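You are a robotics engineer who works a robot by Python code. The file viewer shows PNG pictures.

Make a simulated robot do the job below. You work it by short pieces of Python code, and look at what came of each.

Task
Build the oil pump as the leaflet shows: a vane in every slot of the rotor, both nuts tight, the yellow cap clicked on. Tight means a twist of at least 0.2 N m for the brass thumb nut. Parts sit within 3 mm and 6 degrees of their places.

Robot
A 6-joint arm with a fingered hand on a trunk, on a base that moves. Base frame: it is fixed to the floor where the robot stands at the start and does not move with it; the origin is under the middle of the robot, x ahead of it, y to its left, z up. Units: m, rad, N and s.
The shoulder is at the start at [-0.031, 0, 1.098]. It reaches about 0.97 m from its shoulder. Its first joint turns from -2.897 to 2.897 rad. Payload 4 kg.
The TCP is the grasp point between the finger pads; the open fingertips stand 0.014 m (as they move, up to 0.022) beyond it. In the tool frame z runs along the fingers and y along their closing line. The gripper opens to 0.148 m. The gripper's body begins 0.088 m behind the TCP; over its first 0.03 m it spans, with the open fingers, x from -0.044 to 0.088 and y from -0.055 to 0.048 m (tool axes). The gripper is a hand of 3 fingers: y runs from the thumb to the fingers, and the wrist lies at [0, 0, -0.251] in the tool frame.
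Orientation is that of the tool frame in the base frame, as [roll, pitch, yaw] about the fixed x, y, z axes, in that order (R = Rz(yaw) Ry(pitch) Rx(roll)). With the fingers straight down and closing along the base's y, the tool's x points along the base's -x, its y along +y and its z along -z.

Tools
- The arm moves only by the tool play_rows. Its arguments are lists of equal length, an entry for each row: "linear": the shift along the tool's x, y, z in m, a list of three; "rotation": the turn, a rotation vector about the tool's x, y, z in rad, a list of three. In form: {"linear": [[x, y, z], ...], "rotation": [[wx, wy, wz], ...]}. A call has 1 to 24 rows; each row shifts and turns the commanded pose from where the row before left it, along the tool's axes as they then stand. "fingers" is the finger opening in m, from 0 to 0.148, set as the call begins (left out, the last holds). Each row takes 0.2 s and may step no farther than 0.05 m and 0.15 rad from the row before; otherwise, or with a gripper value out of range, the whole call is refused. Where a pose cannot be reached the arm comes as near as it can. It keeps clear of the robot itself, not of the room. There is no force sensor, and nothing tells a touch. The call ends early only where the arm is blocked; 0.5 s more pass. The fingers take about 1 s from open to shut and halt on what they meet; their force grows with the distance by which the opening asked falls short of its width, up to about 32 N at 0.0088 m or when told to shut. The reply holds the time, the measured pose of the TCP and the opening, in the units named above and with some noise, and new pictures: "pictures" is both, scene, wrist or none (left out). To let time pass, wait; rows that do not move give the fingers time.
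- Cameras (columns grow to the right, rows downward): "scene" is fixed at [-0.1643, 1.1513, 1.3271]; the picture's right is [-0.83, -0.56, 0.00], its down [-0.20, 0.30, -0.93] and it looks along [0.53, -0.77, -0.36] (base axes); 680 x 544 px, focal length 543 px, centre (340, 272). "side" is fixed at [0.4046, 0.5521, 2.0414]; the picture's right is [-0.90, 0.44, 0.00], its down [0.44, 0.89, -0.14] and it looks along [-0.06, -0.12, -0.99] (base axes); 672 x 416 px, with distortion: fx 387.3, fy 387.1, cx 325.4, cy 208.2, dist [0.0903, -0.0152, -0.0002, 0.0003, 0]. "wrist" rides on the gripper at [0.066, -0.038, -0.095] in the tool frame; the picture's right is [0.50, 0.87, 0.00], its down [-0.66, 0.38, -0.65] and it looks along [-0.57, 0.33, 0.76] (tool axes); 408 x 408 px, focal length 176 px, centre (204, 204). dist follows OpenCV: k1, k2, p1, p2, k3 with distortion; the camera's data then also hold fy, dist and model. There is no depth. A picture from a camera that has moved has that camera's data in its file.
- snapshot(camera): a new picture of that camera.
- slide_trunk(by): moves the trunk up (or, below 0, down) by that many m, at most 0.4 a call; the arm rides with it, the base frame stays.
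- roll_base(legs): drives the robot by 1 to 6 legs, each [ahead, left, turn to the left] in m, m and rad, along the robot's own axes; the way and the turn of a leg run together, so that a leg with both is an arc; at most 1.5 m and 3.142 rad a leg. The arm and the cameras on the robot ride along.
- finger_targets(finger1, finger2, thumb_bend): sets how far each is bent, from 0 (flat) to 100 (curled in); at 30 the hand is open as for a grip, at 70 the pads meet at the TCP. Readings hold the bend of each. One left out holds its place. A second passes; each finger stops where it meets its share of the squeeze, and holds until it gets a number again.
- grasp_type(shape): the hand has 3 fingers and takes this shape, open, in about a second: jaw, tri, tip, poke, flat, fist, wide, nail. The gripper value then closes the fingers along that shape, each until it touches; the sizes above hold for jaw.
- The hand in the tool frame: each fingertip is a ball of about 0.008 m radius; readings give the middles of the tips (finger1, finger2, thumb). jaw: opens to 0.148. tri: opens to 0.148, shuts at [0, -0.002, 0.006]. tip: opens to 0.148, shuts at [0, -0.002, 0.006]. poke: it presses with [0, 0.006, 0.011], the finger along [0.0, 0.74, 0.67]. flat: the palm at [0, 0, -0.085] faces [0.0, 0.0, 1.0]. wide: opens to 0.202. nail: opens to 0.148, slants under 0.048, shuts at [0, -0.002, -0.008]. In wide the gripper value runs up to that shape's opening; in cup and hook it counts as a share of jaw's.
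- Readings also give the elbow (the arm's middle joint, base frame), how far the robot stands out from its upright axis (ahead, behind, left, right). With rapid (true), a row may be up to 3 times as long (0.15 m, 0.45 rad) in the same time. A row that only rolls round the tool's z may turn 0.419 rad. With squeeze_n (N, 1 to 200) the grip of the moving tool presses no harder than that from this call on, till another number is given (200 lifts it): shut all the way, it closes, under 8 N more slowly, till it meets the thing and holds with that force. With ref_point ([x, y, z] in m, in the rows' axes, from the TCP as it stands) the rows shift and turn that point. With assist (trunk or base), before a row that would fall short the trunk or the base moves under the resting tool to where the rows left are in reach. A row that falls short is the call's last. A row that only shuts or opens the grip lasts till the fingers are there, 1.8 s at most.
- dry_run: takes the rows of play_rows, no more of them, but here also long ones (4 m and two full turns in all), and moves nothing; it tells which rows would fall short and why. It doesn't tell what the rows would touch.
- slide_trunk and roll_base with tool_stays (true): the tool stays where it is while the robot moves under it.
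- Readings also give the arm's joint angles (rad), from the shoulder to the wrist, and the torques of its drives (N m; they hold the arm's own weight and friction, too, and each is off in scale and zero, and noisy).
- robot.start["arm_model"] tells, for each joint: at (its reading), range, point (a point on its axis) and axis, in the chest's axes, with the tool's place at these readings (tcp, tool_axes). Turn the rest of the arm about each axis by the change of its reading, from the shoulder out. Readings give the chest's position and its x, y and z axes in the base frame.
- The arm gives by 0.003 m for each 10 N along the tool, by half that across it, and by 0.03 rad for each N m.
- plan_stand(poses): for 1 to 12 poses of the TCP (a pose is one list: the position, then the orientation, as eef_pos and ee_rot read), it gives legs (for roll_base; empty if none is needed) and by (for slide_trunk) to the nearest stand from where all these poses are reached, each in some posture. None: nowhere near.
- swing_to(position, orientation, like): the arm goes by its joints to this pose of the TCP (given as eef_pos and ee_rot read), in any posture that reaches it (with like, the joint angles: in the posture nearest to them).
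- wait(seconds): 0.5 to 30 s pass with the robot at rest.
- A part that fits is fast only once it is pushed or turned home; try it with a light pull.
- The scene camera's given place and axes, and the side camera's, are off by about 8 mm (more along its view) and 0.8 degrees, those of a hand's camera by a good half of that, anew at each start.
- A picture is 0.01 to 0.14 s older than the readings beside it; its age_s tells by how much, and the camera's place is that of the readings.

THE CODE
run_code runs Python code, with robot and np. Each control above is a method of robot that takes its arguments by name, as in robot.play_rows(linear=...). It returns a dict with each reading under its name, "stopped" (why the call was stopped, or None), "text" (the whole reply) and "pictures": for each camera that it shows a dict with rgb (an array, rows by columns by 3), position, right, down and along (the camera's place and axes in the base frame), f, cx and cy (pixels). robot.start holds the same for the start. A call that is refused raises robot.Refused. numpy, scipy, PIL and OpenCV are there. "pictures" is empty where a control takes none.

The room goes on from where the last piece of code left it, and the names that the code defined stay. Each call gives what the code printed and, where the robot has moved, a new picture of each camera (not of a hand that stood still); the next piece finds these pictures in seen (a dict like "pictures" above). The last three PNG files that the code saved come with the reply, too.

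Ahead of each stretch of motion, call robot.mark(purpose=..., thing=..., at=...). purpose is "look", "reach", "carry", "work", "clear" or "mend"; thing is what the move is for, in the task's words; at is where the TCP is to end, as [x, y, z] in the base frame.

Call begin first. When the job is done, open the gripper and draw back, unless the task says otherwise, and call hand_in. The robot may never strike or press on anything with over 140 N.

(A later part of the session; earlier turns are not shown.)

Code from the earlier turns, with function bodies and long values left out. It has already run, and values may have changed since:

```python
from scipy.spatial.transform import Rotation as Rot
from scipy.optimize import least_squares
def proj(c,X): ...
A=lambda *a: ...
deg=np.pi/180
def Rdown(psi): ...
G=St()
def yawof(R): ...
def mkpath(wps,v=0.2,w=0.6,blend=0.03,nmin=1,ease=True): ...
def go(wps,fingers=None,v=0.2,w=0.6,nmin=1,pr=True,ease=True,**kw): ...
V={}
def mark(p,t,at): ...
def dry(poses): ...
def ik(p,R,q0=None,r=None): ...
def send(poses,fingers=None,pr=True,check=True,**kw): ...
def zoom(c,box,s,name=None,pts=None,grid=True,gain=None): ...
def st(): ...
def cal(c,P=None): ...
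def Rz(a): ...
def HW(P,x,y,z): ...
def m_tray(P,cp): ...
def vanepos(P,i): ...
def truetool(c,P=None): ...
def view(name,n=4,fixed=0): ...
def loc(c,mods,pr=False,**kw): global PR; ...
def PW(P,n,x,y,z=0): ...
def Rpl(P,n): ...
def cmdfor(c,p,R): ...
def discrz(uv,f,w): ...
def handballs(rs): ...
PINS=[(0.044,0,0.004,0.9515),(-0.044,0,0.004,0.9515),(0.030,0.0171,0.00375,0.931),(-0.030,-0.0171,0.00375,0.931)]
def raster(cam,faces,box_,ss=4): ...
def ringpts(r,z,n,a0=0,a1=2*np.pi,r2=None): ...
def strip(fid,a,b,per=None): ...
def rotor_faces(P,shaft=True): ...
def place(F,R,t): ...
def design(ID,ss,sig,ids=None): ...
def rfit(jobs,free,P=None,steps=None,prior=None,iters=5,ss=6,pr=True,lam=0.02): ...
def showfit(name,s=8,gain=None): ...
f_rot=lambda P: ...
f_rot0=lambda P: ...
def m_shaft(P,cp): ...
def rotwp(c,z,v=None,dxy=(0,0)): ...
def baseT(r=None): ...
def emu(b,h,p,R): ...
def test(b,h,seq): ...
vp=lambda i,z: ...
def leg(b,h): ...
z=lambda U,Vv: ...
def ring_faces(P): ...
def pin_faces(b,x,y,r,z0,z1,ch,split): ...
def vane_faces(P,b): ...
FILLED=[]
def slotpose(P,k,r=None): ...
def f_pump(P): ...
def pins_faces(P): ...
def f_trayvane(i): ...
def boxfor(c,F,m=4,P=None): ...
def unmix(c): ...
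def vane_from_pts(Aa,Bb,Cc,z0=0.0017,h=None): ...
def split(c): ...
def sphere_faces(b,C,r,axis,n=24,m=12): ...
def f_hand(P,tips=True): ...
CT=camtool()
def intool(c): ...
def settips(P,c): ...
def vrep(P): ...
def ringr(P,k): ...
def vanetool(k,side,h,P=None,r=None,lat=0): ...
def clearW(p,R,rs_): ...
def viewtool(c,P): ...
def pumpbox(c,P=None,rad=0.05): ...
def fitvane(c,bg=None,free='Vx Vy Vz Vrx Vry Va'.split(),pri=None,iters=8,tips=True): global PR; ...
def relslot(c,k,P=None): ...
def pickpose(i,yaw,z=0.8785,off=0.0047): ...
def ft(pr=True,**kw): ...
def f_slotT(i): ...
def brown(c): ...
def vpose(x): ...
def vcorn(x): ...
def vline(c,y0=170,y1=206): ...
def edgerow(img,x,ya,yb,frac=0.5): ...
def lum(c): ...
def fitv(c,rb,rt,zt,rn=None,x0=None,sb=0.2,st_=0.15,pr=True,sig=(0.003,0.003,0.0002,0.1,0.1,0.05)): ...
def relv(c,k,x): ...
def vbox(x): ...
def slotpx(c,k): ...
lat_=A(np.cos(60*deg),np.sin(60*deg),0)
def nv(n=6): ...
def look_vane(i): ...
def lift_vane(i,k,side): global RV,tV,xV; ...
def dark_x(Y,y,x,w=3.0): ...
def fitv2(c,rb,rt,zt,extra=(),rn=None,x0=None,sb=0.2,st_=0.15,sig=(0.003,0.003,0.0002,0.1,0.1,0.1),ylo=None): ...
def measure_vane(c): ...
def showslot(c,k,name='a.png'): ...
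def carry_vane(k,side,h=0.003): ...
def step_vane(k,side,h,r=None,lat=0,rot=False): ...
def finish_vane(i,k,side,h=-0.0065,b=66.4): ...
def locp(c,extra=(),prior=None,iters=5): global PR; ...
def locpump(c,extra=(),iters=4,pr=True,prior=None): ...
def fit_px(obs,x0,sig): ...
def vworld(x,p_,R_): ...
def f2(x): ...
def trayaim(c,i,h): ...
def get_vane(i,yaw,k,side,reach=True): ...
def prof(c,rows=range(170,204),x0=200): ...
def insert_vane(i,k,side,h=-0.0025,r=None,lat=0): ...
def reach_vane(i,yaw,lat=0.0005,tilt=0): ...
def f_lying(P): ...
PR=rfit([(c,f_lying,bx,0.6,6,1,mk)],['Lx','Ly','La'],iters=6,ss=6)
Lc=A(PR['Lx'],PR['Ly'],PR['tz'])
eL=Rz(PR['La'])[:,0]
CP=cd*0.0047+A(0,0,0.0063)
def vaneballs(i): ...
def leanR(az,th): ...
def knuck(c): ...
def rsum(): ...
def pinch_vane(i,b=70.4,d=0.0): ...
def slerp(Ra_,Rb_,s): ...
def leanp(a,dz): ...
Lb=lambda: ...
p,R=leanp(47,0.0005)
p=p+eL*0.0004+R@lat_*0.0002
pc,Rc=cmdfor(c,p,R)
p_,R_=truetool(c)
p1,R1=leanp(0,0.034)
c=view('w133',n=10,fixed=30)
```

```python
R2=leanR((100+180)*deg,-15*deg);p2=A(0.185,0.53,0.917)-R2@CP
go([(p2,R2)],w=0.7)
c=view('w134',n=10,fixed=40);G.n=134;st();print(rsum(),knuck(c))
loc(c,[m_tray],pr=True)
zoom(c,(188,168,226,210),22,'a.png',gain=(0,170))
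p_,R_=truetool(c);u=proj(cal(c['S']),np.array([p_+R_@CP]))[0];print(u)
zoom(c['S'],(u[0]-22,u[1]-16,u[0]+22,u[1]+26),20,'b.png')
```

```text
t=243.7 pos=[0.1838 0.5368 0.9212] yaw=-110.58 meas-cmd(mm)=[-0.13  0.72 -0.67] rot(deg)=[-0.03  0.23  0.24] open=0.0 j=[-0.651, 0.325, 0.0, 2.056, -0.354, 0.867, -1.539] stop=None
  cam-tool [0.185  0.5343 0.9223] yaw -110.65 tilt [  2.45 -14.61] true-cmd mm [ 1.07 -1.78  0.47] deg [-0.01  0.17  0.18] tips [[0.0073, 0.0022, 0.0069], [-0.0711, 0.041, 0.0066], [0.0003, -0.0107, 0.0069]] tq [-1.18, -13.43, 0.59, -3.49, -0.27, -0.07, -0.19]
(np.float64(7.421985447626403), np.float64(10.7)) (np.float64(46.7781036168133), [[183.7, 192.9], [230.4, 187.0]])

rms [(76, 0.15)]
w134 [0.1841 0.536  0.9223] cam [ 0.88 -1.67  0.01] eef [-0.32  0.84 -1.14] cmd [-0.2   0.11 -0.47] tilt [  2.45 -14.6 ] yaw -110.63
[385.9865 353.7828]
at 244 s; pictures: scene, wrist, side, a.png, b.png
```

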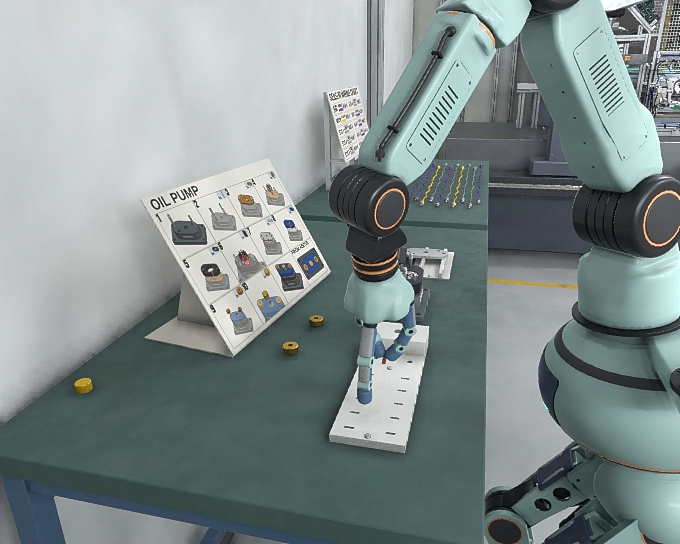

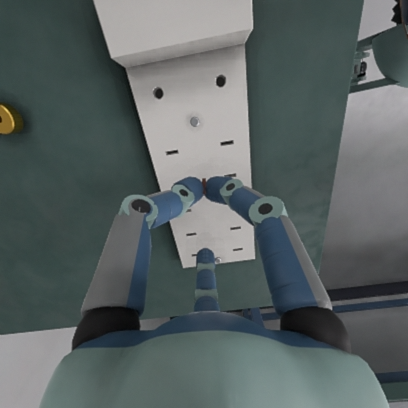

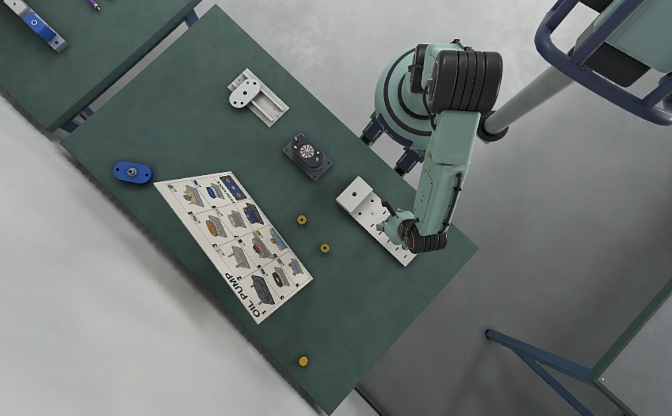

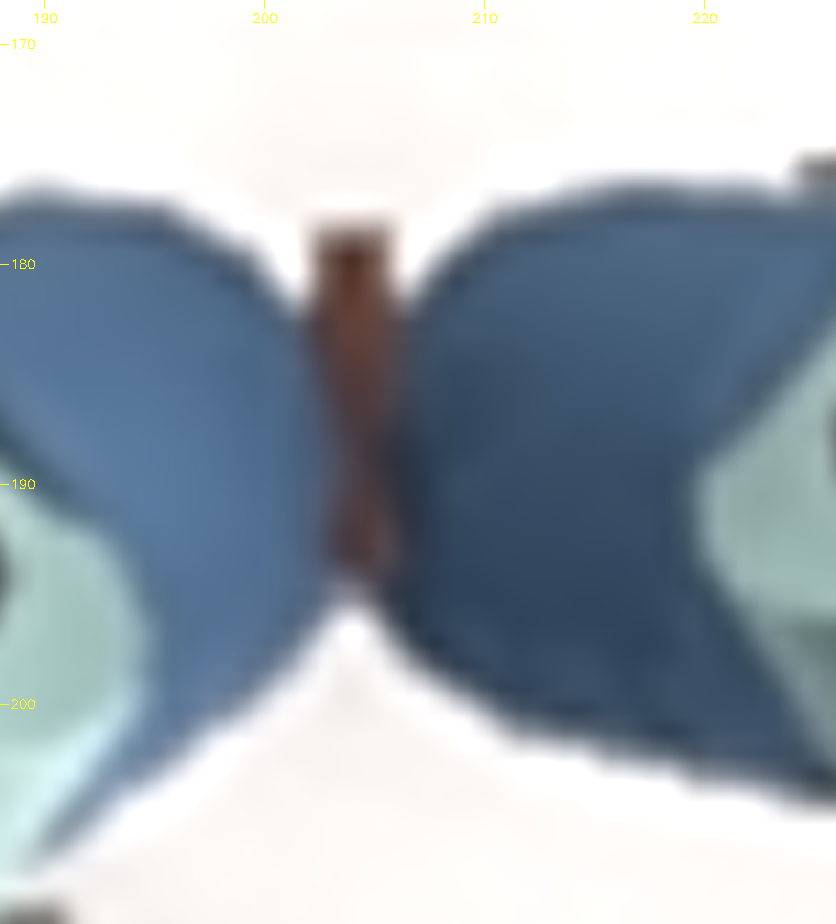

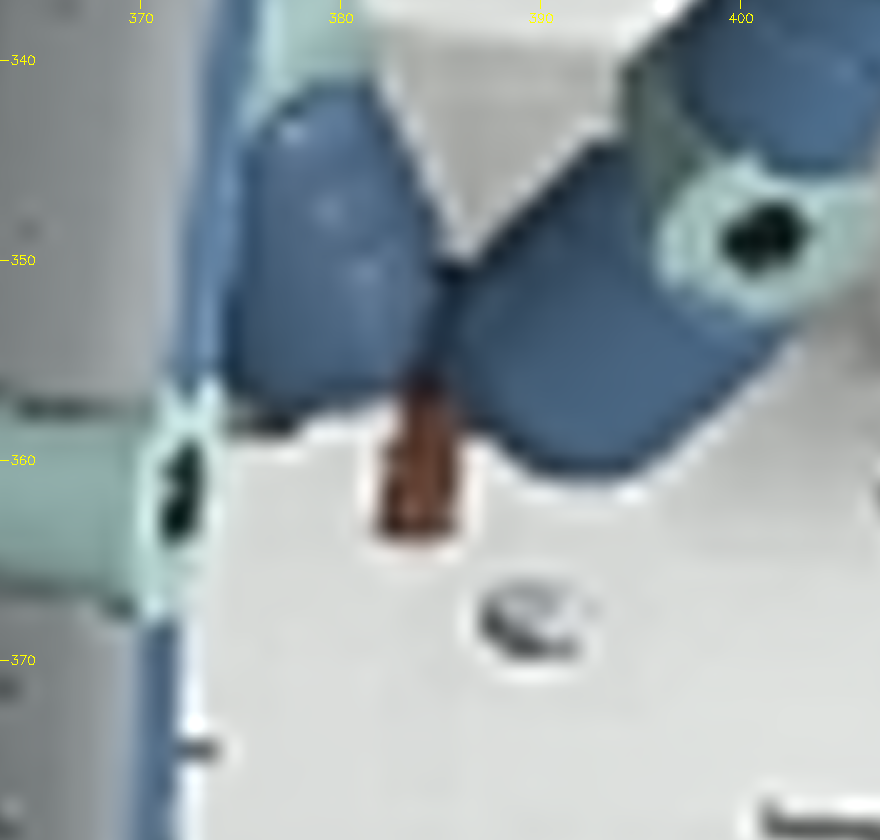

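```python
def vposeL(x):
    R0=Rz(-30*deg);return R0@A(x[0],x[1],x[2]),R0@Rot.from_euler('YXZ',[x[4],x[3],x[5]]).as_matrix()
c=V['w134'];S=c['S'];p_,R_=truetool(c)
# slot references: wrist, then scene
ids=[0,1,2,3]
def f_slots(P,ids=ids,off=True):
    F=[]
    for i in ids:
        F+=place([(820+i,np.array([[P['Gw'],-P['Gt'],0],[P['Gw'],P['Gt'],0],[-P['Gw'],P['Gt'],0],[-P['Gw'],-P['Gt'],0]]))],Rz(P['tyaw']-np.pi/2),vanepos(P,i)+A(P['ox'],P['oy'],P['tz']))
    return F
PR.update(ox=0.,oy=0.);Q=dict(PR)
def bxof(cam,i,m=4):
    u=proj(cam,f_slots(Q,[i])[0][1]);return tuple(int(a) for a in(*np.floor(u.min(0)-m),*np.ceil(u.max(0)+m)))
def jobs(c_,ids,sig):
    o=[]
    for i in ids:
        b=bxof(cal(c_),i);o.append((c_,(lambda P,i=i:f_slots(P,[i])),b,sig,40,1,np.ones((b[3]-b[1],b[2]-b[0]),bool)))
    return o
Qw=rfit(jobs(c,[0,1,2],0.55),['ox','oy'],P=Q,ss=8,iters=5)
Qs=rfit(jobs(S,[0,2,4,6],0.55),['ox','oy'],P=Q,ss=8,iters=5,steps={'ox':0.0003,'oy':0.0005})
cs=cal(S);v0=vanepos(PR,2)+A(0,0,PR['tz']);dS=proj(cs,np.array([v0+A(Qs['ox']-Qw['ox'],Qs['oy']-Qw['oy'],0)]))[0]-proj(cs,np.array([v0]))[0];print('scene px offset',dS)
Y=lum(S);print(np.arange(379,389)+.5)
for y in range(355,367): print(y+.5,Y[y,379:389].round().astype(int))
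Y=lum(c)
for y in range(176,184): print(y+.5,Y[y,200:209].round().astype(int))
```

```text
ox=-0.00008(0.02) oy=0.00005(0.02) rms [11.7, 11.7, 40.0] it 4
ox=-0.00020(0.08) oy=0.00042(0.06) rms [13.1, 12.9, 13.0, 13.1] it 4
scene px offset [-0.0438  0.1464]
[379.5 380.5 381.5 382.5 383.5 384.5 385.5 386.5 387.5 388.5]
355.5 [88 86 93 96 58 42 62 63 75 84]
356.5 [73 74 78 84 48 34 59 64 72 87]
357.5 [115 122 165 177  67  60  74  62  66  82]
358.5 [233 225 233 200  74  70  76  77  65  66]
359.5 [213 212 225 108  61  70  78 204 195  76]
360.5 [210 212 232 116  75  76  76 217 229 210]
361.5 [212 216 239  72  73  77  83 234 218 219]
362.5 [214 219 214  67  96  76 123 233 215 210]
363.5 [213 216 182  69  73  77 119 224 210 208]
364.5 [214 217 226 211 193 194 232 218 209 210]
365.5 [217 218 220 225 222 220 217 216 218 216]
366.5 [218 218 218 220 218 214 212 218 187 167]
176.5 [165 167 166 167 167 166 167 167 168]
177.5 [166 166 165 165 164 162 167 168 172]
178.5 [172 167 124 104 101 116 167 173 163]
179.5 [168 172  91  52  53  93 172 157 103]
180.5 [136 169  89  48  50  89 155 104  57]
181.5 [ 88 124  71  48  50  67 101  65  52]
182.5 [65 73 49 48 50 53 59 52 55]
183.5 [65 60 47 48 49 51 51 51 53]
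at 244 s; pictures: none, as the robot has not moved
```

```python
from scipy.spatial import ConvexHull
def vcube(t,R): return np.array([t+R@A(a*PR['Vw'],b*PR['Vt'],z*PR['Vh']) for a in(1,-1) for b in(1,-1) for z in(0,1)])
def span(u,y):
    h=u[ConvexHull(u).vertices];xs=[]
    for a,b in zip(h,np.roll(h,-1,0)):
        if (a[1]-y)*(b[1]-y)<=0 and a[1]!=b[1]: xs.append(a[0]+(b[0]-a[0])*(y-a[1])/(b[1]-a[1]))
    return (min(xs),max(xs)) if xs else (h[np.argmax(h[:,1]),0],)*2
obsS=[(359.5,382.3,386.05),(360.5,382.2,386.0),(361.5,382.05,385.9),(362.5,381.95,385.75),(363.3,381.85,385.7)]
def fL(x):
    t,R=vposeL(x);w=PR['Vw'];u=proj(CT,np.array([t+R@A(w,0,0),t+R@A(-w,0,0)]))
    e=[(u[0,0]-204.0)/.12,(u[0,1]-178.35)/.2,(u[1,0]-204.45)/.3,(u[1,1]-193.6)/.5]
    us=proj(cs,vcube(t,R)@R_.T+p_)+dS
    for y,l,r in obsS: a,b=span(us,y);e+=[((a+b)/2-(l+r)/2)/.35,((b-a)-(r-l))/.8]
    e.append((us[:,1].max()-364.2)/.35)
    return np.r_[e,(x-xL0)/A(.001,.003,.001,.12,.05,.1)]
# prior: where it lay at the pinch
pq,Rq=truetool(V['w132']);t0=Rz(30*deg)@Rq.T@(Lc-eL*0.0107+A(0,0,0.0057)-pq);xL0=A(t0[0],-0.0012,t0[2],0,-43.4*deg,0);print(xL0)
s=least_squares(fL,xL0,x_scale=[.001,.001,.001,.05,.05,.05]);xL=s.x;print(s.fun.round(1))
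tV,RV=vposeL(xL);print((xL[:3]*1000).round(2),(xL[3:]/deg).round(1),np.sqrt(np.diag(np.linalg.inv(s.jac.T@s.jac)))/A(.001,.001,.001,deg,deg,deg),'foot',Rz(30*deg)@(tV+RV@A(0,0,PR['Vh']))*1000)
zoom(S,(376,350,394,368),40,'b.png',pts=proj(cs,vcube(tV,RV)@R_.T+p_)+dS)
pe,Re=vanetool(0,-1,-0.005,r=0.0163);HB=handballs([0.0125,0.082,0.0125]);X=HB[0]@Re.T+pe
print(pe,np.arccos(-Re[2,2])/deg,[round(clearW(pe,Re,[r,0.082,r])*1000,1) for r in(0.0085,0.0125,0.0148)],'f2 tip',(Rz(PR['hyaw']).T@(X[27]-HW(PR,0,0,0))).round(4),'tips low',(X[:,2]-HB[1])[[0,54]])
print(ik(pe,Re)[0])
```

```text
[ 0.0111 -0.0012  0.0052  0.     -0.7575  0.    ]
[ 0.   0.2 -0.2 -0.4  0.6 -0.   0.2 -0.1  0.  -0.2 -0.2 -0.1 -0.4 -0.2  0.3  0.4 -0.1 -0.5  0.3 -0.1 -0.2]
[11.54 -1.57  4.68] [  1.9 -43.6  -1.3] [0.283  0.1154 0.4387 1.1165 2.6979 1.1026] foot [-3.2108 -2.2665 20.1575]
[0.2922 0.2571 0.9305] 43.64502173387097 [np.float64(-3.1), np.float64(-2.1), np.float64(-1.2)] f2 tip [0.0843 0.002  0.869 ] tips low [0.9225 0.9217]
[-0.1808  0.3016  0.      2.3004 -1.0237  0.9399 -1.5572]
at 244 s; pictures: b.png
```

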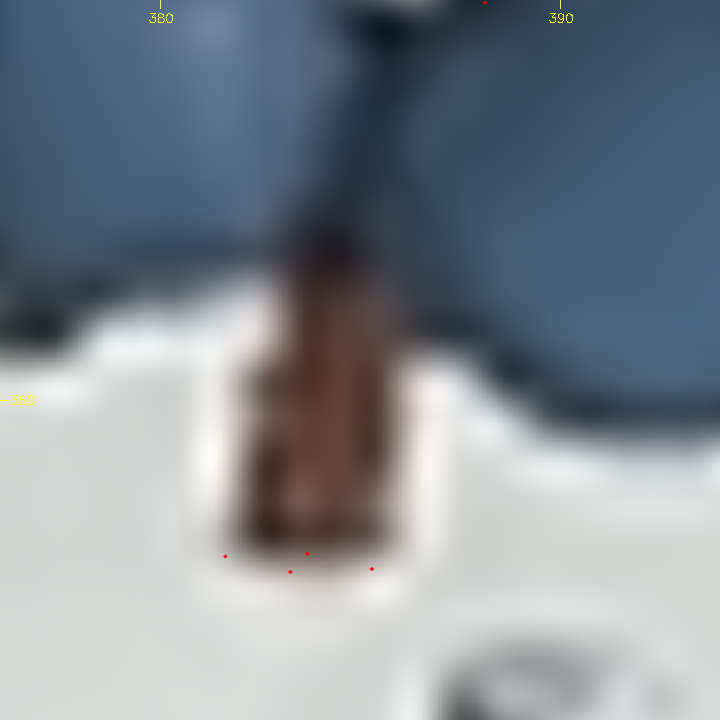

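```python
def leantool(h,r,res=0,lat=0):
    sp,sR=slotpose(PR,0,r);sp=sp+sR[:,1]*lat
    Rv=Rot.from_rotvec(sR[:,1]*res).as_matrix()@Rdown(yawof(sR)+np.pi);Rt=Rv@RV.T
    return sp+A(0,0,h)-Rt@(tV+RV@A(0,0,PR['Vh'])),Rt
def clear_detail(p,R,rs):
    M=Rz(PR['hyaw']).T;HB=handballs(rs);X=HB[0]@(M@R).T+M@(p-HW(PR,0,0,0));o=[]
    for x,y,r,zt in PINS[0::2]:
        dr=np.clip(np.hypot(X[:,0]-x,X[:,1]-y)-r,0,None);dz=np.clip(X[:,2]-zt,0,None);d=np.hypot(dr,dz)-HB[1];o.append((round(d.min()*1000,1),int(d.argmin())))
    return o,X[27].round(3)
for res in(0,-4,-8):
    for h,r in((-0.005,0.0163),(-0.005,0.0153),(-0.003,0.0158),(0.0,0.016)):
        p,R=leantool(h,r,res*deg);print(res,h,r,'lean',round(np.arccos(-R[2,2])/deg,1),clear_detail(p,R,[0.0085,0.082,0.0095]),clear_detail(p,R,[0.0125,0.082,0.0125])[0])
```

```text
0 -0.005 0.0163 lean 43.6 ([(np.float64(9.0), 61), (np.float64(-3.1), 2)], array([0.084, 0.002, 0.869])) [(np.float64(11.4), 61), (np.float64(-2.1), 1)]
0 -0.005 0.0153 lean 43.6 ([(np.float64(9.7), 62), (np.float64(-2.3), 2)], array([0.083, 0.002, 0.869])) [(np.float64(12.0), 62), (np.float64(-1.2), 1)]
0 -0.003 0.0158 lean 43.6 ([(np.float64(9.4), 62), (np.float64(-1.5), 1)], array([0.084, 0.002, 0.871])) [(np.float64(11.7), 61), (np.float64(-0.8), 1)]
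0 0.0 0.016 lean 43.6 ([(np.float64(9.2), 61), (np.float64(-0.0), 1)], array([0.084, 0.002, 0.874])) [(np.float64(11.6), 61), (np.float64(0.5), 0)]
-4 -0.005 0.0163 lean 39.7 ([(np.float64(10.6), 61), (np.float64(-1.7), 2)], array([0.087, 0.002, 0.874])) [(np.float64(13.0), 61), (np.float64(-0.8), 1)]
-4 -0.005 0.0153 lean 39.7 ([(np.float64(11.4), 62), (np.float64(-0.9), 2)], array([0.086, 0.002, 0.874])) [(np.float64(13.7), 62), (np.float64(0.2), 1)]
-4 -0.003 0.0158 lean 39.7 ([(np.float64(11.0), 62), (np.float64(-0.4), 1)], array([0.087, 0.002, 0.876])) [(np.float64(13.3), 61), (np.float64(0.5), 0)]
-4 0.0 0.016 lean 39.7 ([(np.float64(10.8), 61), (np.float64(1.0), 0)], array([0.087, 0.002, 0.879])) [(np.float64(13.2), 61), (np.float64(1.6), 0)]
-8 -0.005 0.0163 lean 35.7 ([(np.float64(12.4), 61), (np.float64(-0.4), 2)], array([0.09 , 0.002, 0.879])) [(np.float64(14.7), 61), (np.float64(0.6), 1)]
-8 -0.005 0.0153 lean 35.7 ([(np.float64(13.1), 61), (np.float64(0.5), 2)], array([0.089, 0.002, 0.879])) [(np.float64(15.4), 61), (np.float64(1.5), 1)]
-8 -0.003 0.0158 lean 35.7 ([(np.float64(12.7), 61), (np.float64(0.8), 1)], array([0.089, 0.002, 0.881])) [(np.float64(15.1), 61), (np.float64(1.7), 0)]
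-8 0.0 0.016 lean 35.7 ([(np.float64(12.6), 61), (np.float64(2.0), 0)], array([0.09 , 0.002, 0.884])) [(np.float64(14.9), 61), (np.float64(2.7), 0)]
at 244 s; pictures: none, as the robot has not moved
```

```python
RES=-6*deg;RR=0.0161
p,R=leantool(0.0035,RR,RES);pc=p-A(0.0012,0.0,-0.0004)
wps=[(A(0.205,0.47,0.985),slerp(G.R,R,0.3)),(A(pc[0]-0.015,pc[1]+0.045,0.995),R),(A(pc[0],pc[1],0.985),R),(pc+A(0,0,0.012),R,0.1),(pc,R,0.04)]
path=mkpath(wps,0.2,0.6);print(dry(path)['text'])
print(min((p_+R_@A(-0.0711,0.041,0.0066))[2] for p_,R_ in path[:6]))
go(wps,v=0.2,w=0.6)
c=nv(10);st();print(rsum(),knuck(c))
locp(c,['Ra'],prior={'Ra':(PR['Ra'],0.003)})
def relL(c,k=0):
    p_,R_=truetool(c);Rs=Rpl(PR,'R')@Rz(k*np.pi/5)
    o=[Rs.T@(p_+R_@(tV+RV@A(s*PR['Vw'],0,z))-PW(PR,'R',0,0))*1000 for z in(PR['Vh'],0) for s in(1,-1)]
    print(f"slot {k} (r 9.1..{ringr(PR,k)*1000:.1f}): lower",o[0].round(2),o[1].round(2),'upper',o[2].round(2),o[3].round(2));return o
def showL(c): zoom(c,(175,140,235,206),14,'a.png',gain=(0,170),pts=[(proj(CT,vcube(tV,RV)),(255,0,0)),(np.vstack([slotpx(c,j) for j in(9,0,1,5)]),(0,255,0))])
relL(c);showL(c)
```

```text
every row is in reach
fingertips at the last pose, as now bent (base frame): [[0.29, 0.245, 0.937], [0.271, 0.313, 0.885], [0.304, 0.25, 0.938]]
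0.9022601525932091
t=246.5 pos=[0.2927 0.2546 0.9405] yaw=-106.68 meas-cmd(mm)=[ 0.99 -0.56 -0.04] rot(deg)=[0.22 0.3  0.08] open=0.0 j=[-0.12, 0.223, 0.0, 2.307, -0.932, 0.862, -1.714] stop=None
  cam-tool [0.2934 0.2539 0.9411] yaw -106.69 tilt [  9.03 -33.61] true-cmd mm [ 1.66 -1.29  0.53] deg [0.16 0.39 0.02] tips [[0.0067, 0.0021, 0.0056], [-0.0711, 0.041, 0.0066], [0.0003, -0.0107, 0.0069]] tq [-0.8, -10.75, 0.62, -2.44, -0.46, 0.15, -0.12]
(np.float64(6.852370205355739), np.float64(10.7)) (np.float64(46.54545454545453), [[183.5, 192.6], [230.0, 187.5]])
w135_0=0.00021(0.02) w135_1=-0.00004(0.02) w135_2=0.00077(0.06) Ra=1.90590(1.76) rms [8.5] it 4
pump-flange fix mm [-0.11 -0.05 -0.29]
w135 [0.2931 0.2538 0.9403] cam [0.23 0.07 0.76] eef [-0.43  0.8   0.19] cmd [-1.42  1.36  0.23] tilt [  9.03 -33.61] yaw -106.7
slot 0 (r 9.1..23.8): lower [9.16 0.33 2.99] [20.51  0.33  4.24] upper [ 6.82  0.21 24.25] [18.17  0.21 25.5 ]
at 247 s; pictures: scene, wrist, side, a.png
```

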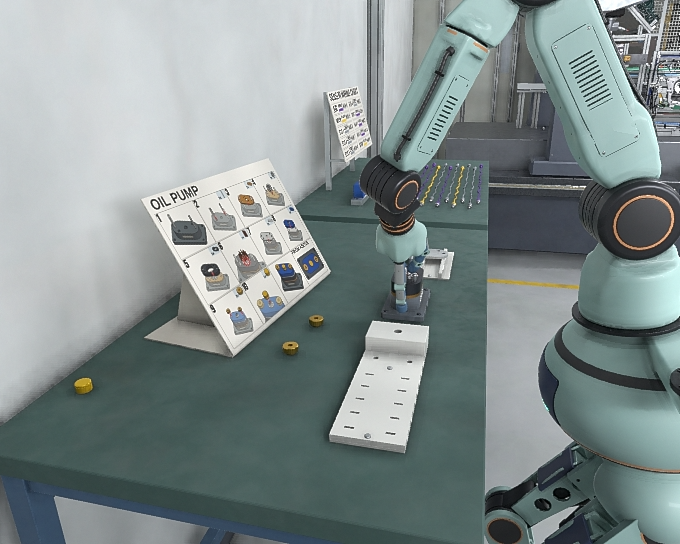

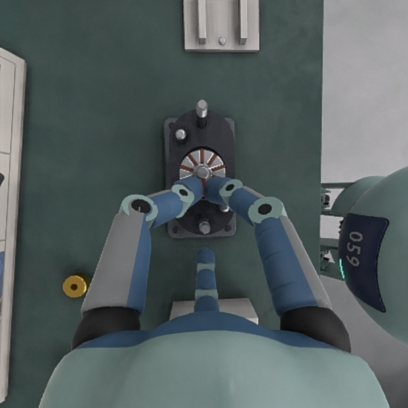

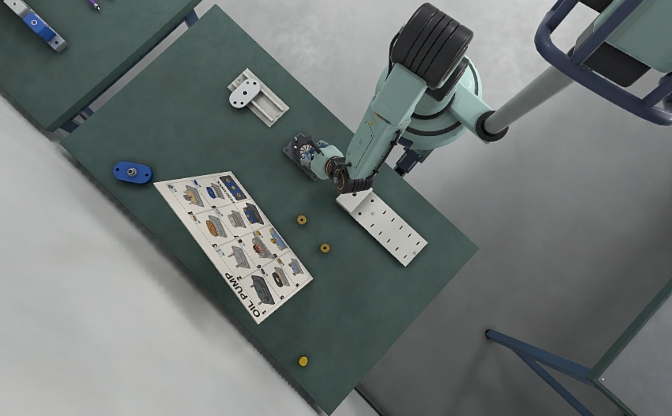

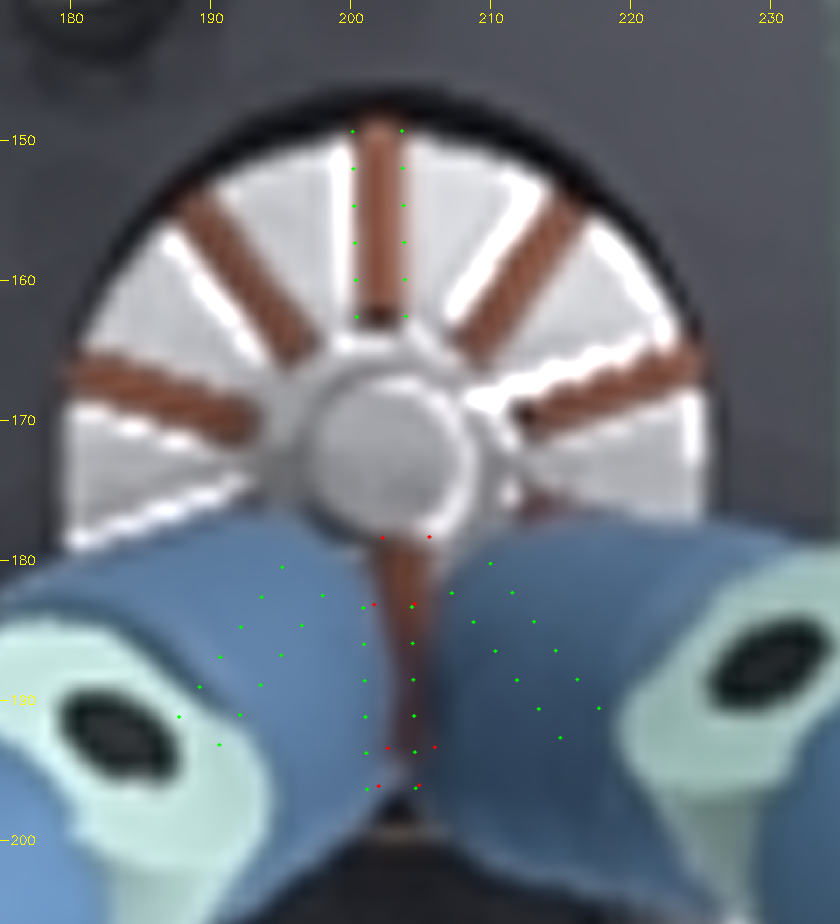

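```python
Y=lum(c);B=brown(c)
for y in list(range(177,184))+list(range(191,199)): print(y+.5,Y[y,199:209].round().astype(int),B[y,199:209].round().astype(int))
for n in('w133','w134','w135'):
    L=vline(V[n]);print(n,L[9:24,1].round(2))
```

```text
177.5 [ 52  70  88  92  93 107 140 161 130  92] [ 5  4  8 13 17 20 18 15 12  8]
178.5 [ 48  50  51  56  64  82 105 120  96  82] [ 2  7 17 30 37 37 30 22 13  6]
179.5 [79 77 53 42 49 55 70 90 85 75] [-2  7 25 47 60 58 45 25  9 -1]
180.5 [77 70 54 44 48 50 67 85 72 63] [-7  7 30 57 72 70 53 26  7 -4]
181.5 [78 73 63 46 48 51 63 67 57 58] [-8  4 27 59 77 77 58 27  5 -8]
182.5 [79 77 70 48 47 49 54 54 54 57] [-10   0  23  56  76  78  59  29   1 -12]
183.5 [79 77 75 51 45 47 52 52 54 56] [-12  -3  17  51  75  78  58  29   0 -13]
191.5 [76 72 68 61 40 34 32 33 40 45] [-10  -8   0  21  43  49  31   5  -6 -10]
192.5 [76 72 67 60 39 34 36 35 40 44] [-11  -8   0  21  45  47  28   6  -7 -10]
193.5 [75 72 66 57 42 36 37 38 40 43] [-13 -11   1  22  42  41  23   2 -10 -10]
194.5 [74 72 69 65 56 41 37 37 40 41] [-13 -10  -2  17  29  27  15  -2 -10 -12]
195.5 [73 72 74 74 62 44 37 37 39 41] [-13 -10  -4   7  19  16   3  -6 -10 -10]
196.5 [73 75 75 62 44 39 40 39 40 41] [-12 -12  -7   6  15  10   1  -7 -10 -10]
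197.5 [76 78 66 35 19 34 44 42 43 47] [ -8 -10  -2   9  14   9   2  -4  -8 -10]
198.5 [80 75 49 26 22 30 46 46 46 50] [ -6  -1   6  11  13  10   4  -3  -6 -11]
w133 [203.98 204.   203.99 204.05 204.15 204.19 204.26 204.32 204.29 204.34 204.43 204.45 204.44 204.4  204.4 ]
w134 [204.08 204.12 204.13 204.2  204.19 204.17 204.25 204.35 204.43 204.43 204.46 204.42 204.47 204.51 204.57]
w135 [203.96 203.91 203.98 204.11 204.16 204.14 204.1  204.16 204.25 204.3  204.34 204.26 204.21 204.14 204.  ]
at 247 s; pictures: none, as the robot has not moved
```

```python
xL[1]-=0.00015;tV,RV=vposeL(xL)
def stepL(h,lat=0,r=RR,rows=None):
    c=V[f'w{G.n}'];p,R=leantool(h,r,RES,lat);p_,R_=truetool(c);foot=tV+RV@A(0,0,PR['Vh']);p=p+R@foot-R_@foot
    pc,Rc=cmdfor(c,p,R_);d=pc-G.p;print('move',(d*1000).round(2));q=G.p.copy()
    send([(q+d*A(1,1,s),G.R) for s in (rows or (0.5,1))])
    c=nv(8);st();print(rsum());locp(c,[],iters=3);o=relL(c);showL(c);L=vline(c);print(L[8:25,1].round(2),edgerow(brown(c),204,175.5,182.5));return o
print(edgerow(brown(c),204,175.5,182.5))
o=stepL(0.0014)
```

```text
(np.float64(178.72474085186676), np.float64(6.402207379653146), np.float64(76.76780972550287))
move [-0.25  1.26 -2.21]
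t=247.3 pos=[0.2918 0.2582 0.9363] yaw=-106.63 meas-cmd(mm)=[ 0.33  1.78 -2.03] rot(deg)=[0.2  0.41 0.07] open=0.0 j=[-0.126, 0.23, 0.0, 2.306, -0.935, 0.86, -1.705] stop=None
  cam-tool [0.2914 0.2553 0.9379] yaw -106.67 tilt [  9.06 -33.6 ] true-cmd mm [-0.07 -1.13 -0.46] deg [0.16 0.38 0.06] tips [[0.0067, 0.0021, 0.0056], [-0.0711, 0.041, 0.0066], [0.0003, -0.0107, 0.0069]] tq [-0.11, -11.2, 0.69, -3.14, -0.43, 0.25, -0.16]
(np.float64(6.852370205355739), np.float64(10.7))
w136_0=-0.00148(0.02) w136_1=-0.00013(0.02) w136_2=0.00034(0.06) rms [7.8] it 2
pump-flange fix mm [-0.02 -0.17 -0.47]
w136 [0.2928 0.2556 0.9375] cam [-1.43 -0.36  0.41] eef [-1.02  2.56 -1.17] cmd [-1.35  0.77  0.87] tilt [  9.06 -33.6 ] yaw -106.66
slot 0 (r 9.1..23.8): lower [11.   -0.14  0.14] [22.35 -0.14  1.39] upper [ 8.66 -0.26 21.4 ] [20.01 -0.25 22.65]
[204.16 204.09 204.08 204.12 204.16 204.27 204.2  204.14 204.22 204.34 204.38 204.3  204.3  204.22 204.13 204.03 204.  ] (np.float64(178.67544985624983), np.float64(4.5294249409468135), np.float64(79.19035595014971))
at 247 s; pictures: scene, wrist, side, a.png
```

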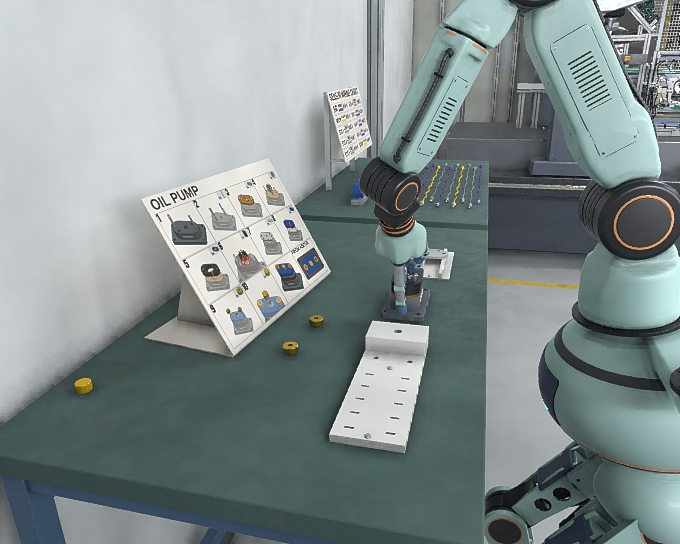

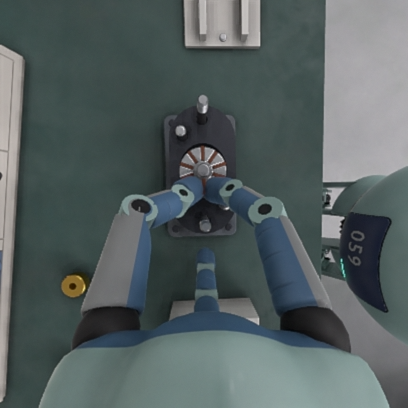

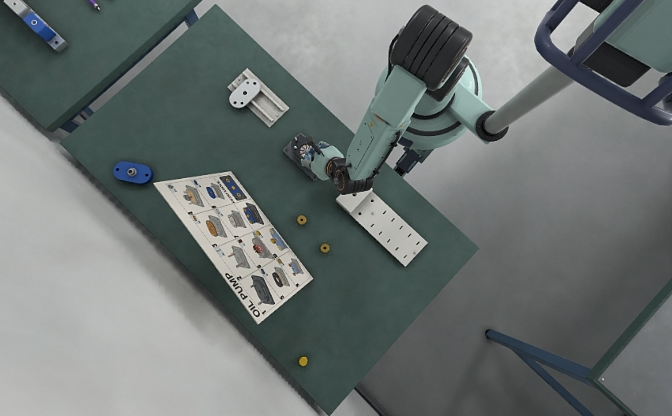

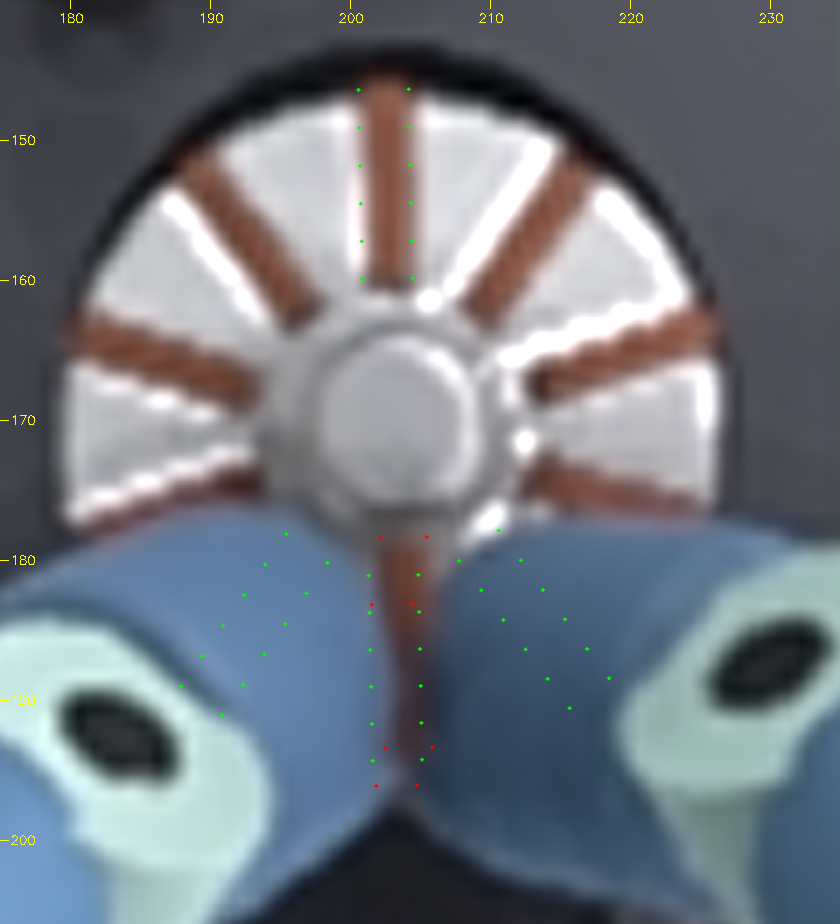

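```python
mark('work','fallen vane',leantool(-0.004,RR,RES)[0])
o=stepL(-0.0018,r=0.0163,rows=(0.2,0.6,1))
```

```text
move [-0.01 -0.4  -2.56]
t=248.2 pos=[0.292  0.2558 0.9347] yaw=-106.63 meas-cmd(mm)=[ 0.54 -0.22 -1.07] rot(deg)=[0.17 0.31 0.13] open=0.0 j=[-0.124, 0.236, 0.0, 2.309, -0.941, 0.855, -1.696] stop=None
  cam-tool [0.2926 0.2559 0.9358] yaw -106.57 tilt [  9.1  -33.56] true-cmd mm [ 1.12 -0.08  0.  ] deg [0.19 0.39 0.14] tips [[0.0067, 0.0021, 0.0056], [-0.0711, 0.041, 0.0066], [0.0003, -0.0107, 0.0069]] tq [-0.54, -11.05, 0.48, -2.88, -0.4, 0.25, -0.16]
(np.float64(6.852370205355739), np.float64(10.7))
w137_0=0.00035(0.02) w137_1=-0.00066(0.02) w137_2=0.00060(0.05) rms [7.7] it 2
pump-flange fix mm [ 0.01 -0.2  -0.33]
w137 [0.2924 0.2552 0.9351] cam [0.16 0.71 0.63] eef [-0.42  0.57 -0.45] cmd [-0.96  0.79  0.62] tilt [  9.1  -33.56] yaw -106.58
slot 0 (r 9.1..23.8): lower [10.75  0.36 -2.19] [22.1   0.37 -0.93] upper [ 8.4   0.24 19.07] [19.75  0.26 20.33]
[204.   204.05 204.04 204.11 204.15 204.17 204.07 204.1  204.18 204.25 204.26 204.24 204.32 204.29 204.12 204.08 204.05] (np.float64(178.58221189765635), np.float64(4.472137940865156), np.float64(77.14203388450166))
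at 248 s; pictures: scene, wrist, side, a.png
```

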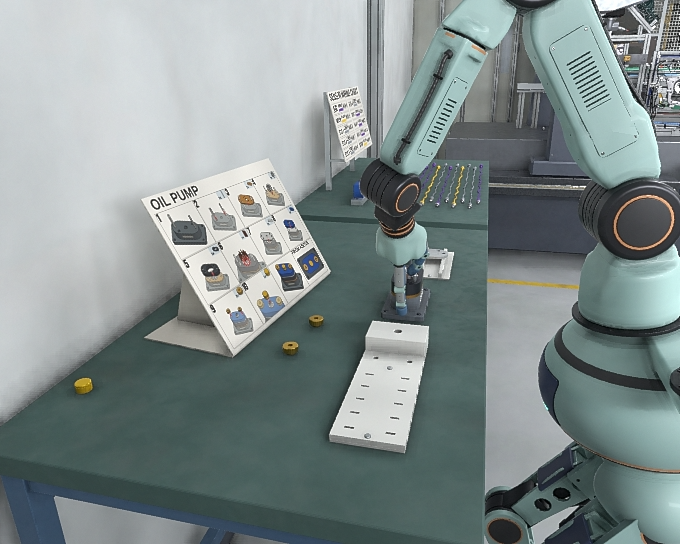

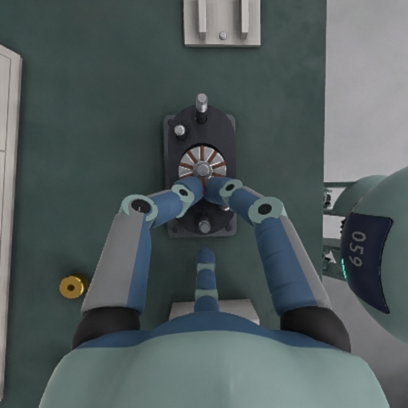

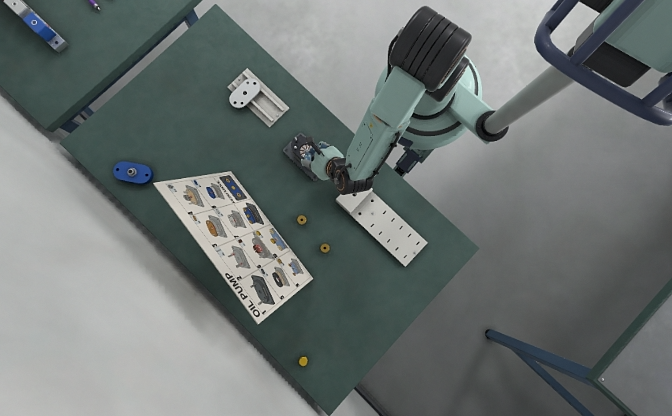

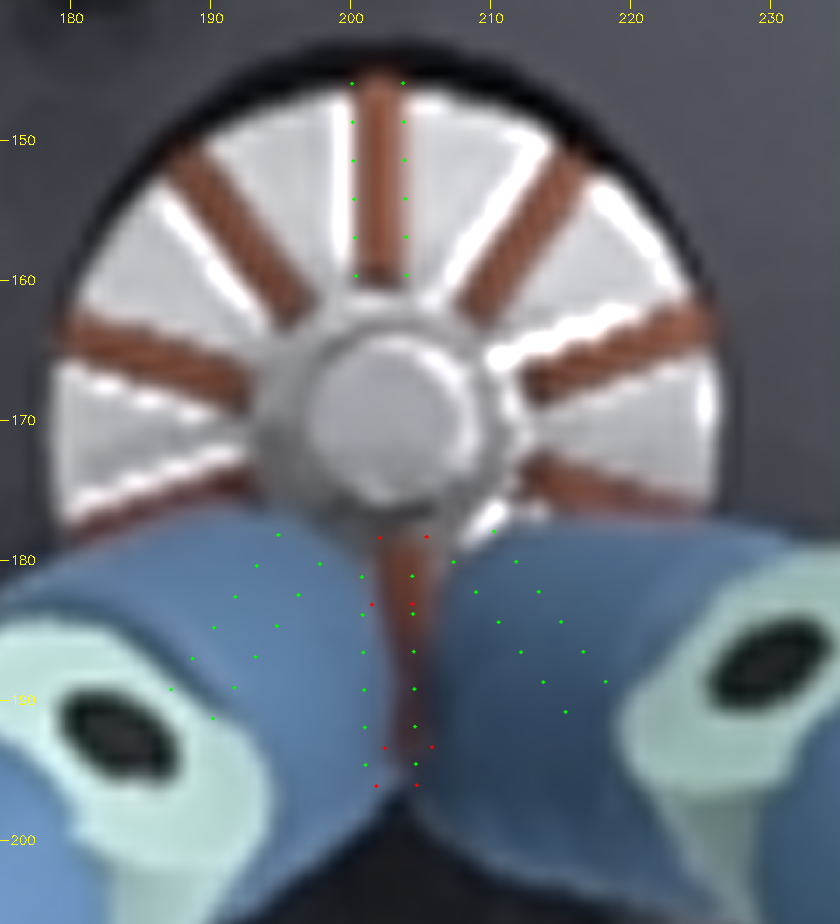

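```python
o=stepL(-0.0043,r=0.0161,rows=(0.5,1))
```

```text
move [ 0.45 -0.19 -2.74]
t=248.9 pos=[0.2909 0.2562 0.9335] yaw=-106.63 meas-cmd(mm)=[-1.01  0.37  0.47] rot(deg)=[0.2  0.41 0.07] open=0.0 j=[-0.122, 0.244, 0.0, 2.309, -0.948, 0.85, -1.689] stop=None
  cam-tool [0.2925 0.2546 0.9323] yaw -106.52 tilt [  9.11 -33.53] true-cmd mm [ 0.63 -1.23 -0.76] deg [0.22 0.4  0.18] tips [[0.0067, 0.0021, 0.0056], [-0.0711, 0.041, 0.0066], [0.0003, -0.0107, 0.0069]] tq [-0.79, -11.21, 0.6, -2.51, -0.5, 0.23, -0.12]
(np.float64(6.852370205355739), np.float64(10.7))
w138_0=-0.00015(0.02) w138_1=0.00010(0.03) w138_2=0.00015(0.06) rms [8.4] it 2
pump-flange fix mm [-0.08 -0.15 -0.19]
w138 [0.2926 0.2547 0.9321] cam [-0.1  -0.15  0.15] eef [-1.75  1.45  1.38] cmd [-0.74  1.08  0.91] tilt [  9.11 -33.53] yaw -106.52
slot 0 (r 9.1..23.8): lower [10.23  0.29 -5.22] [21.59  0.31 -3.96] upper [ 7.87  0.16 16.04] [19.22  0.19 17.3 ]
[203.78 203.89 203.86 203.91 203.93 204.03 204.05 204.06 204.12 204.2  204.25 204.29 204.27 204.24 204.14 204.09 204.03] (np.float64(178.38227295027588), np.float64(10.090479148000696), np.float64(78.42005375906247))
at 249 s; pictures: scene, wrist, side, a.png
```

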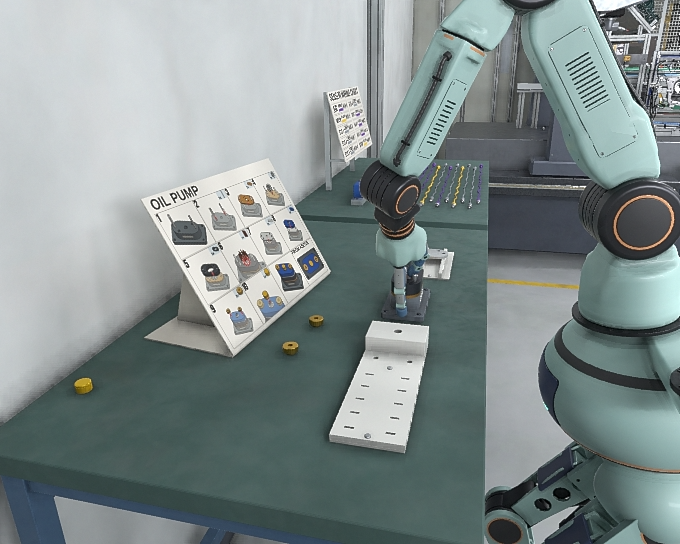

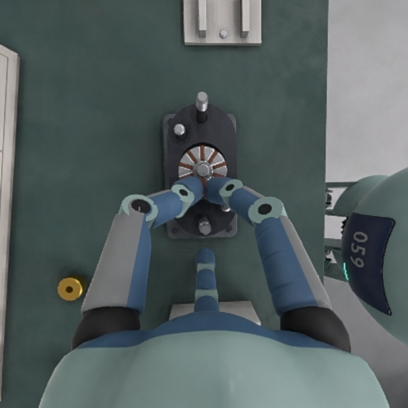

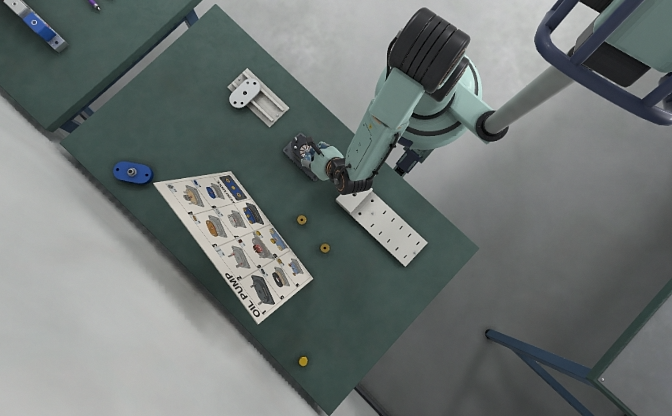

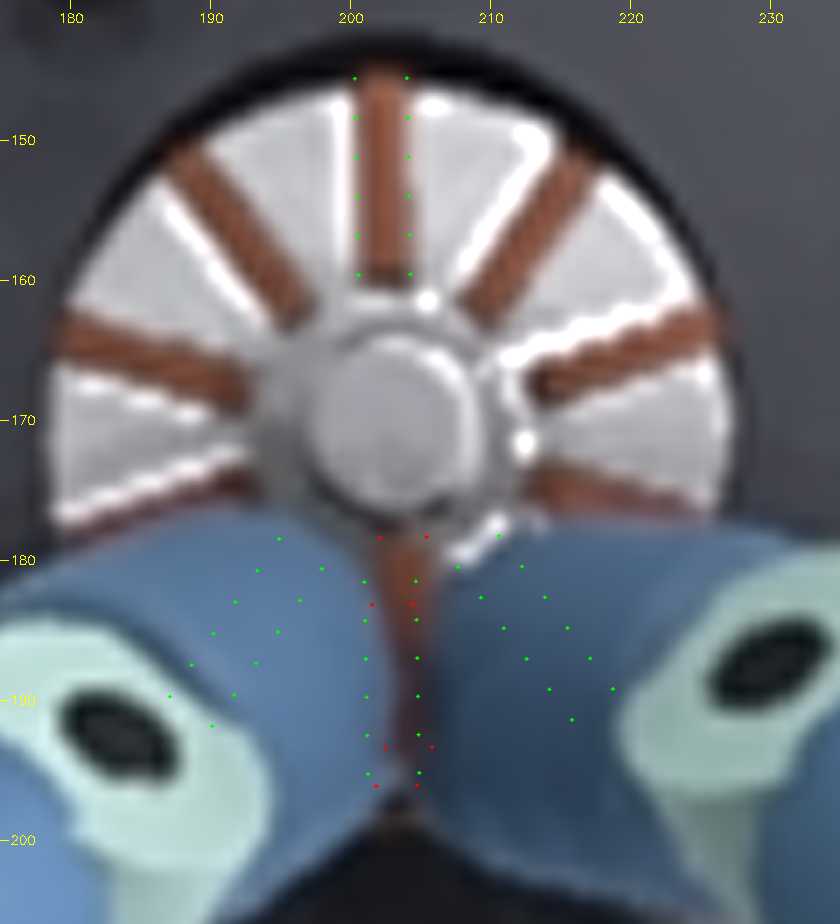

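```python
mark('clear','fallen vane',G.p+A(0,0,0.05))
ft(finger1=66.8,thumb_bend=66.8);c=nv(6);zoom(c,(175,140,235,206),13,'a.png',gain=(0,170))
```

```text
bend [67.0, 30.0, 66.0] tips [[0.0119, 0.0063, 0.006], [-0.0711, 0.041, 0.0066], [-0.0009, -0.0157, 0.0054]] open 0.0111 None
at 250 s; pictures: scene, wrist, side, a.png
```

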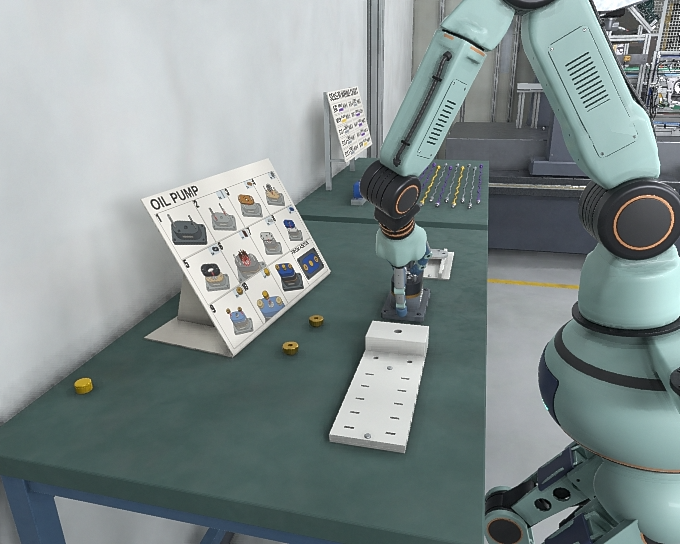

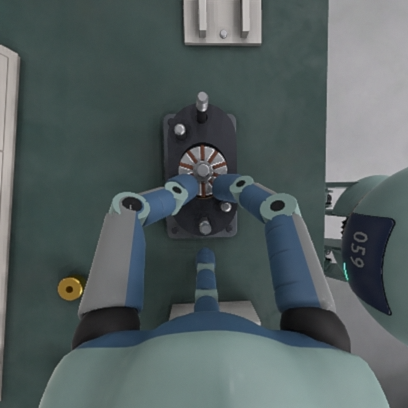

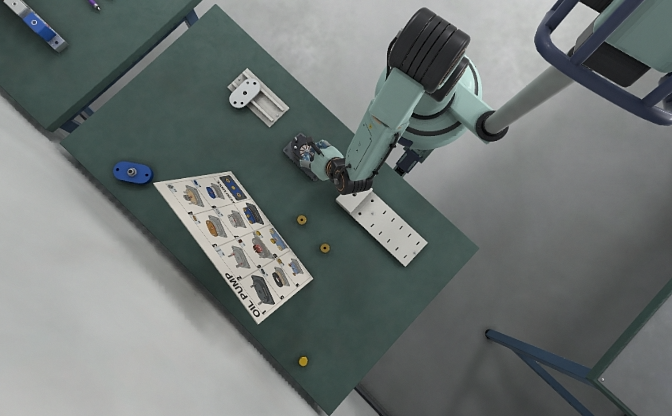

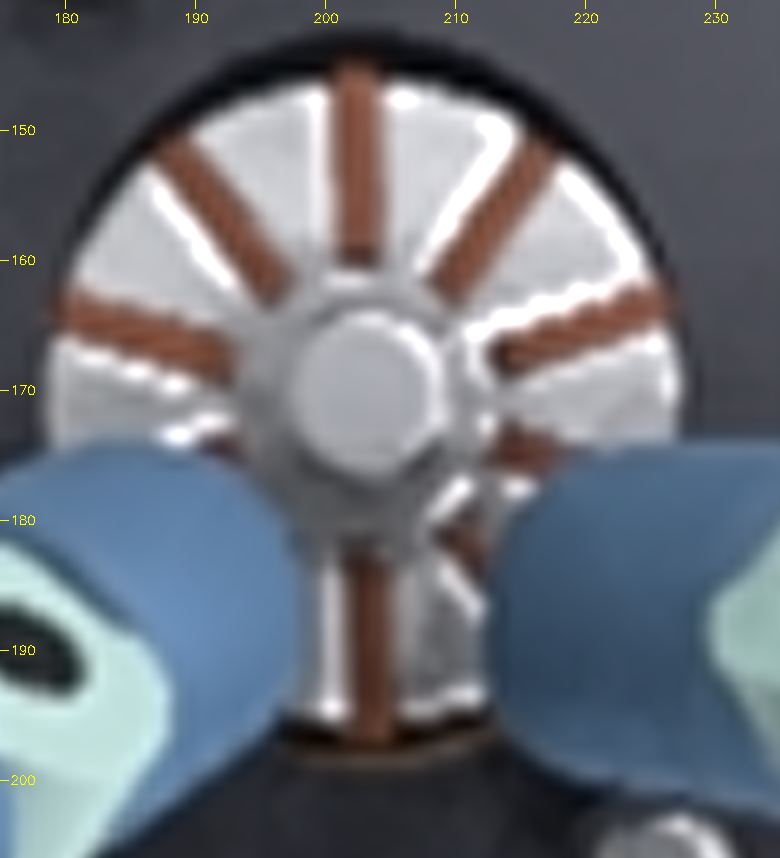

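```python
FILLED.append(0)
for yaw in(199.9,19.9):
    R=Rdown(yaw*deg);p=A(PR['Tx'],PR['Ty'],PR['Tz']+0.003)+R@A(0,0.015,0);q0=np.array(G.r['joint angles']);q0[4]=0;q0[6]=-2.5 if yaw>100 else 0.5
    print(yaw,p,ik(p,R,q0)[0].round(2))
zoom(V['w133']['D'],(215,55,300,140),10,'a.png')
```

```text
199.9 [ 0.385  -0.0251  0.8734] [ 0.88  0.61  0.    1.71  0.18  0.73 -2.59]
19.9 [ 0.3952 -0.0533  0.8734] [0.92 0.66 0.   1.62 0.17 0.78 0.53]
at 250 s; pictures: a.png
```

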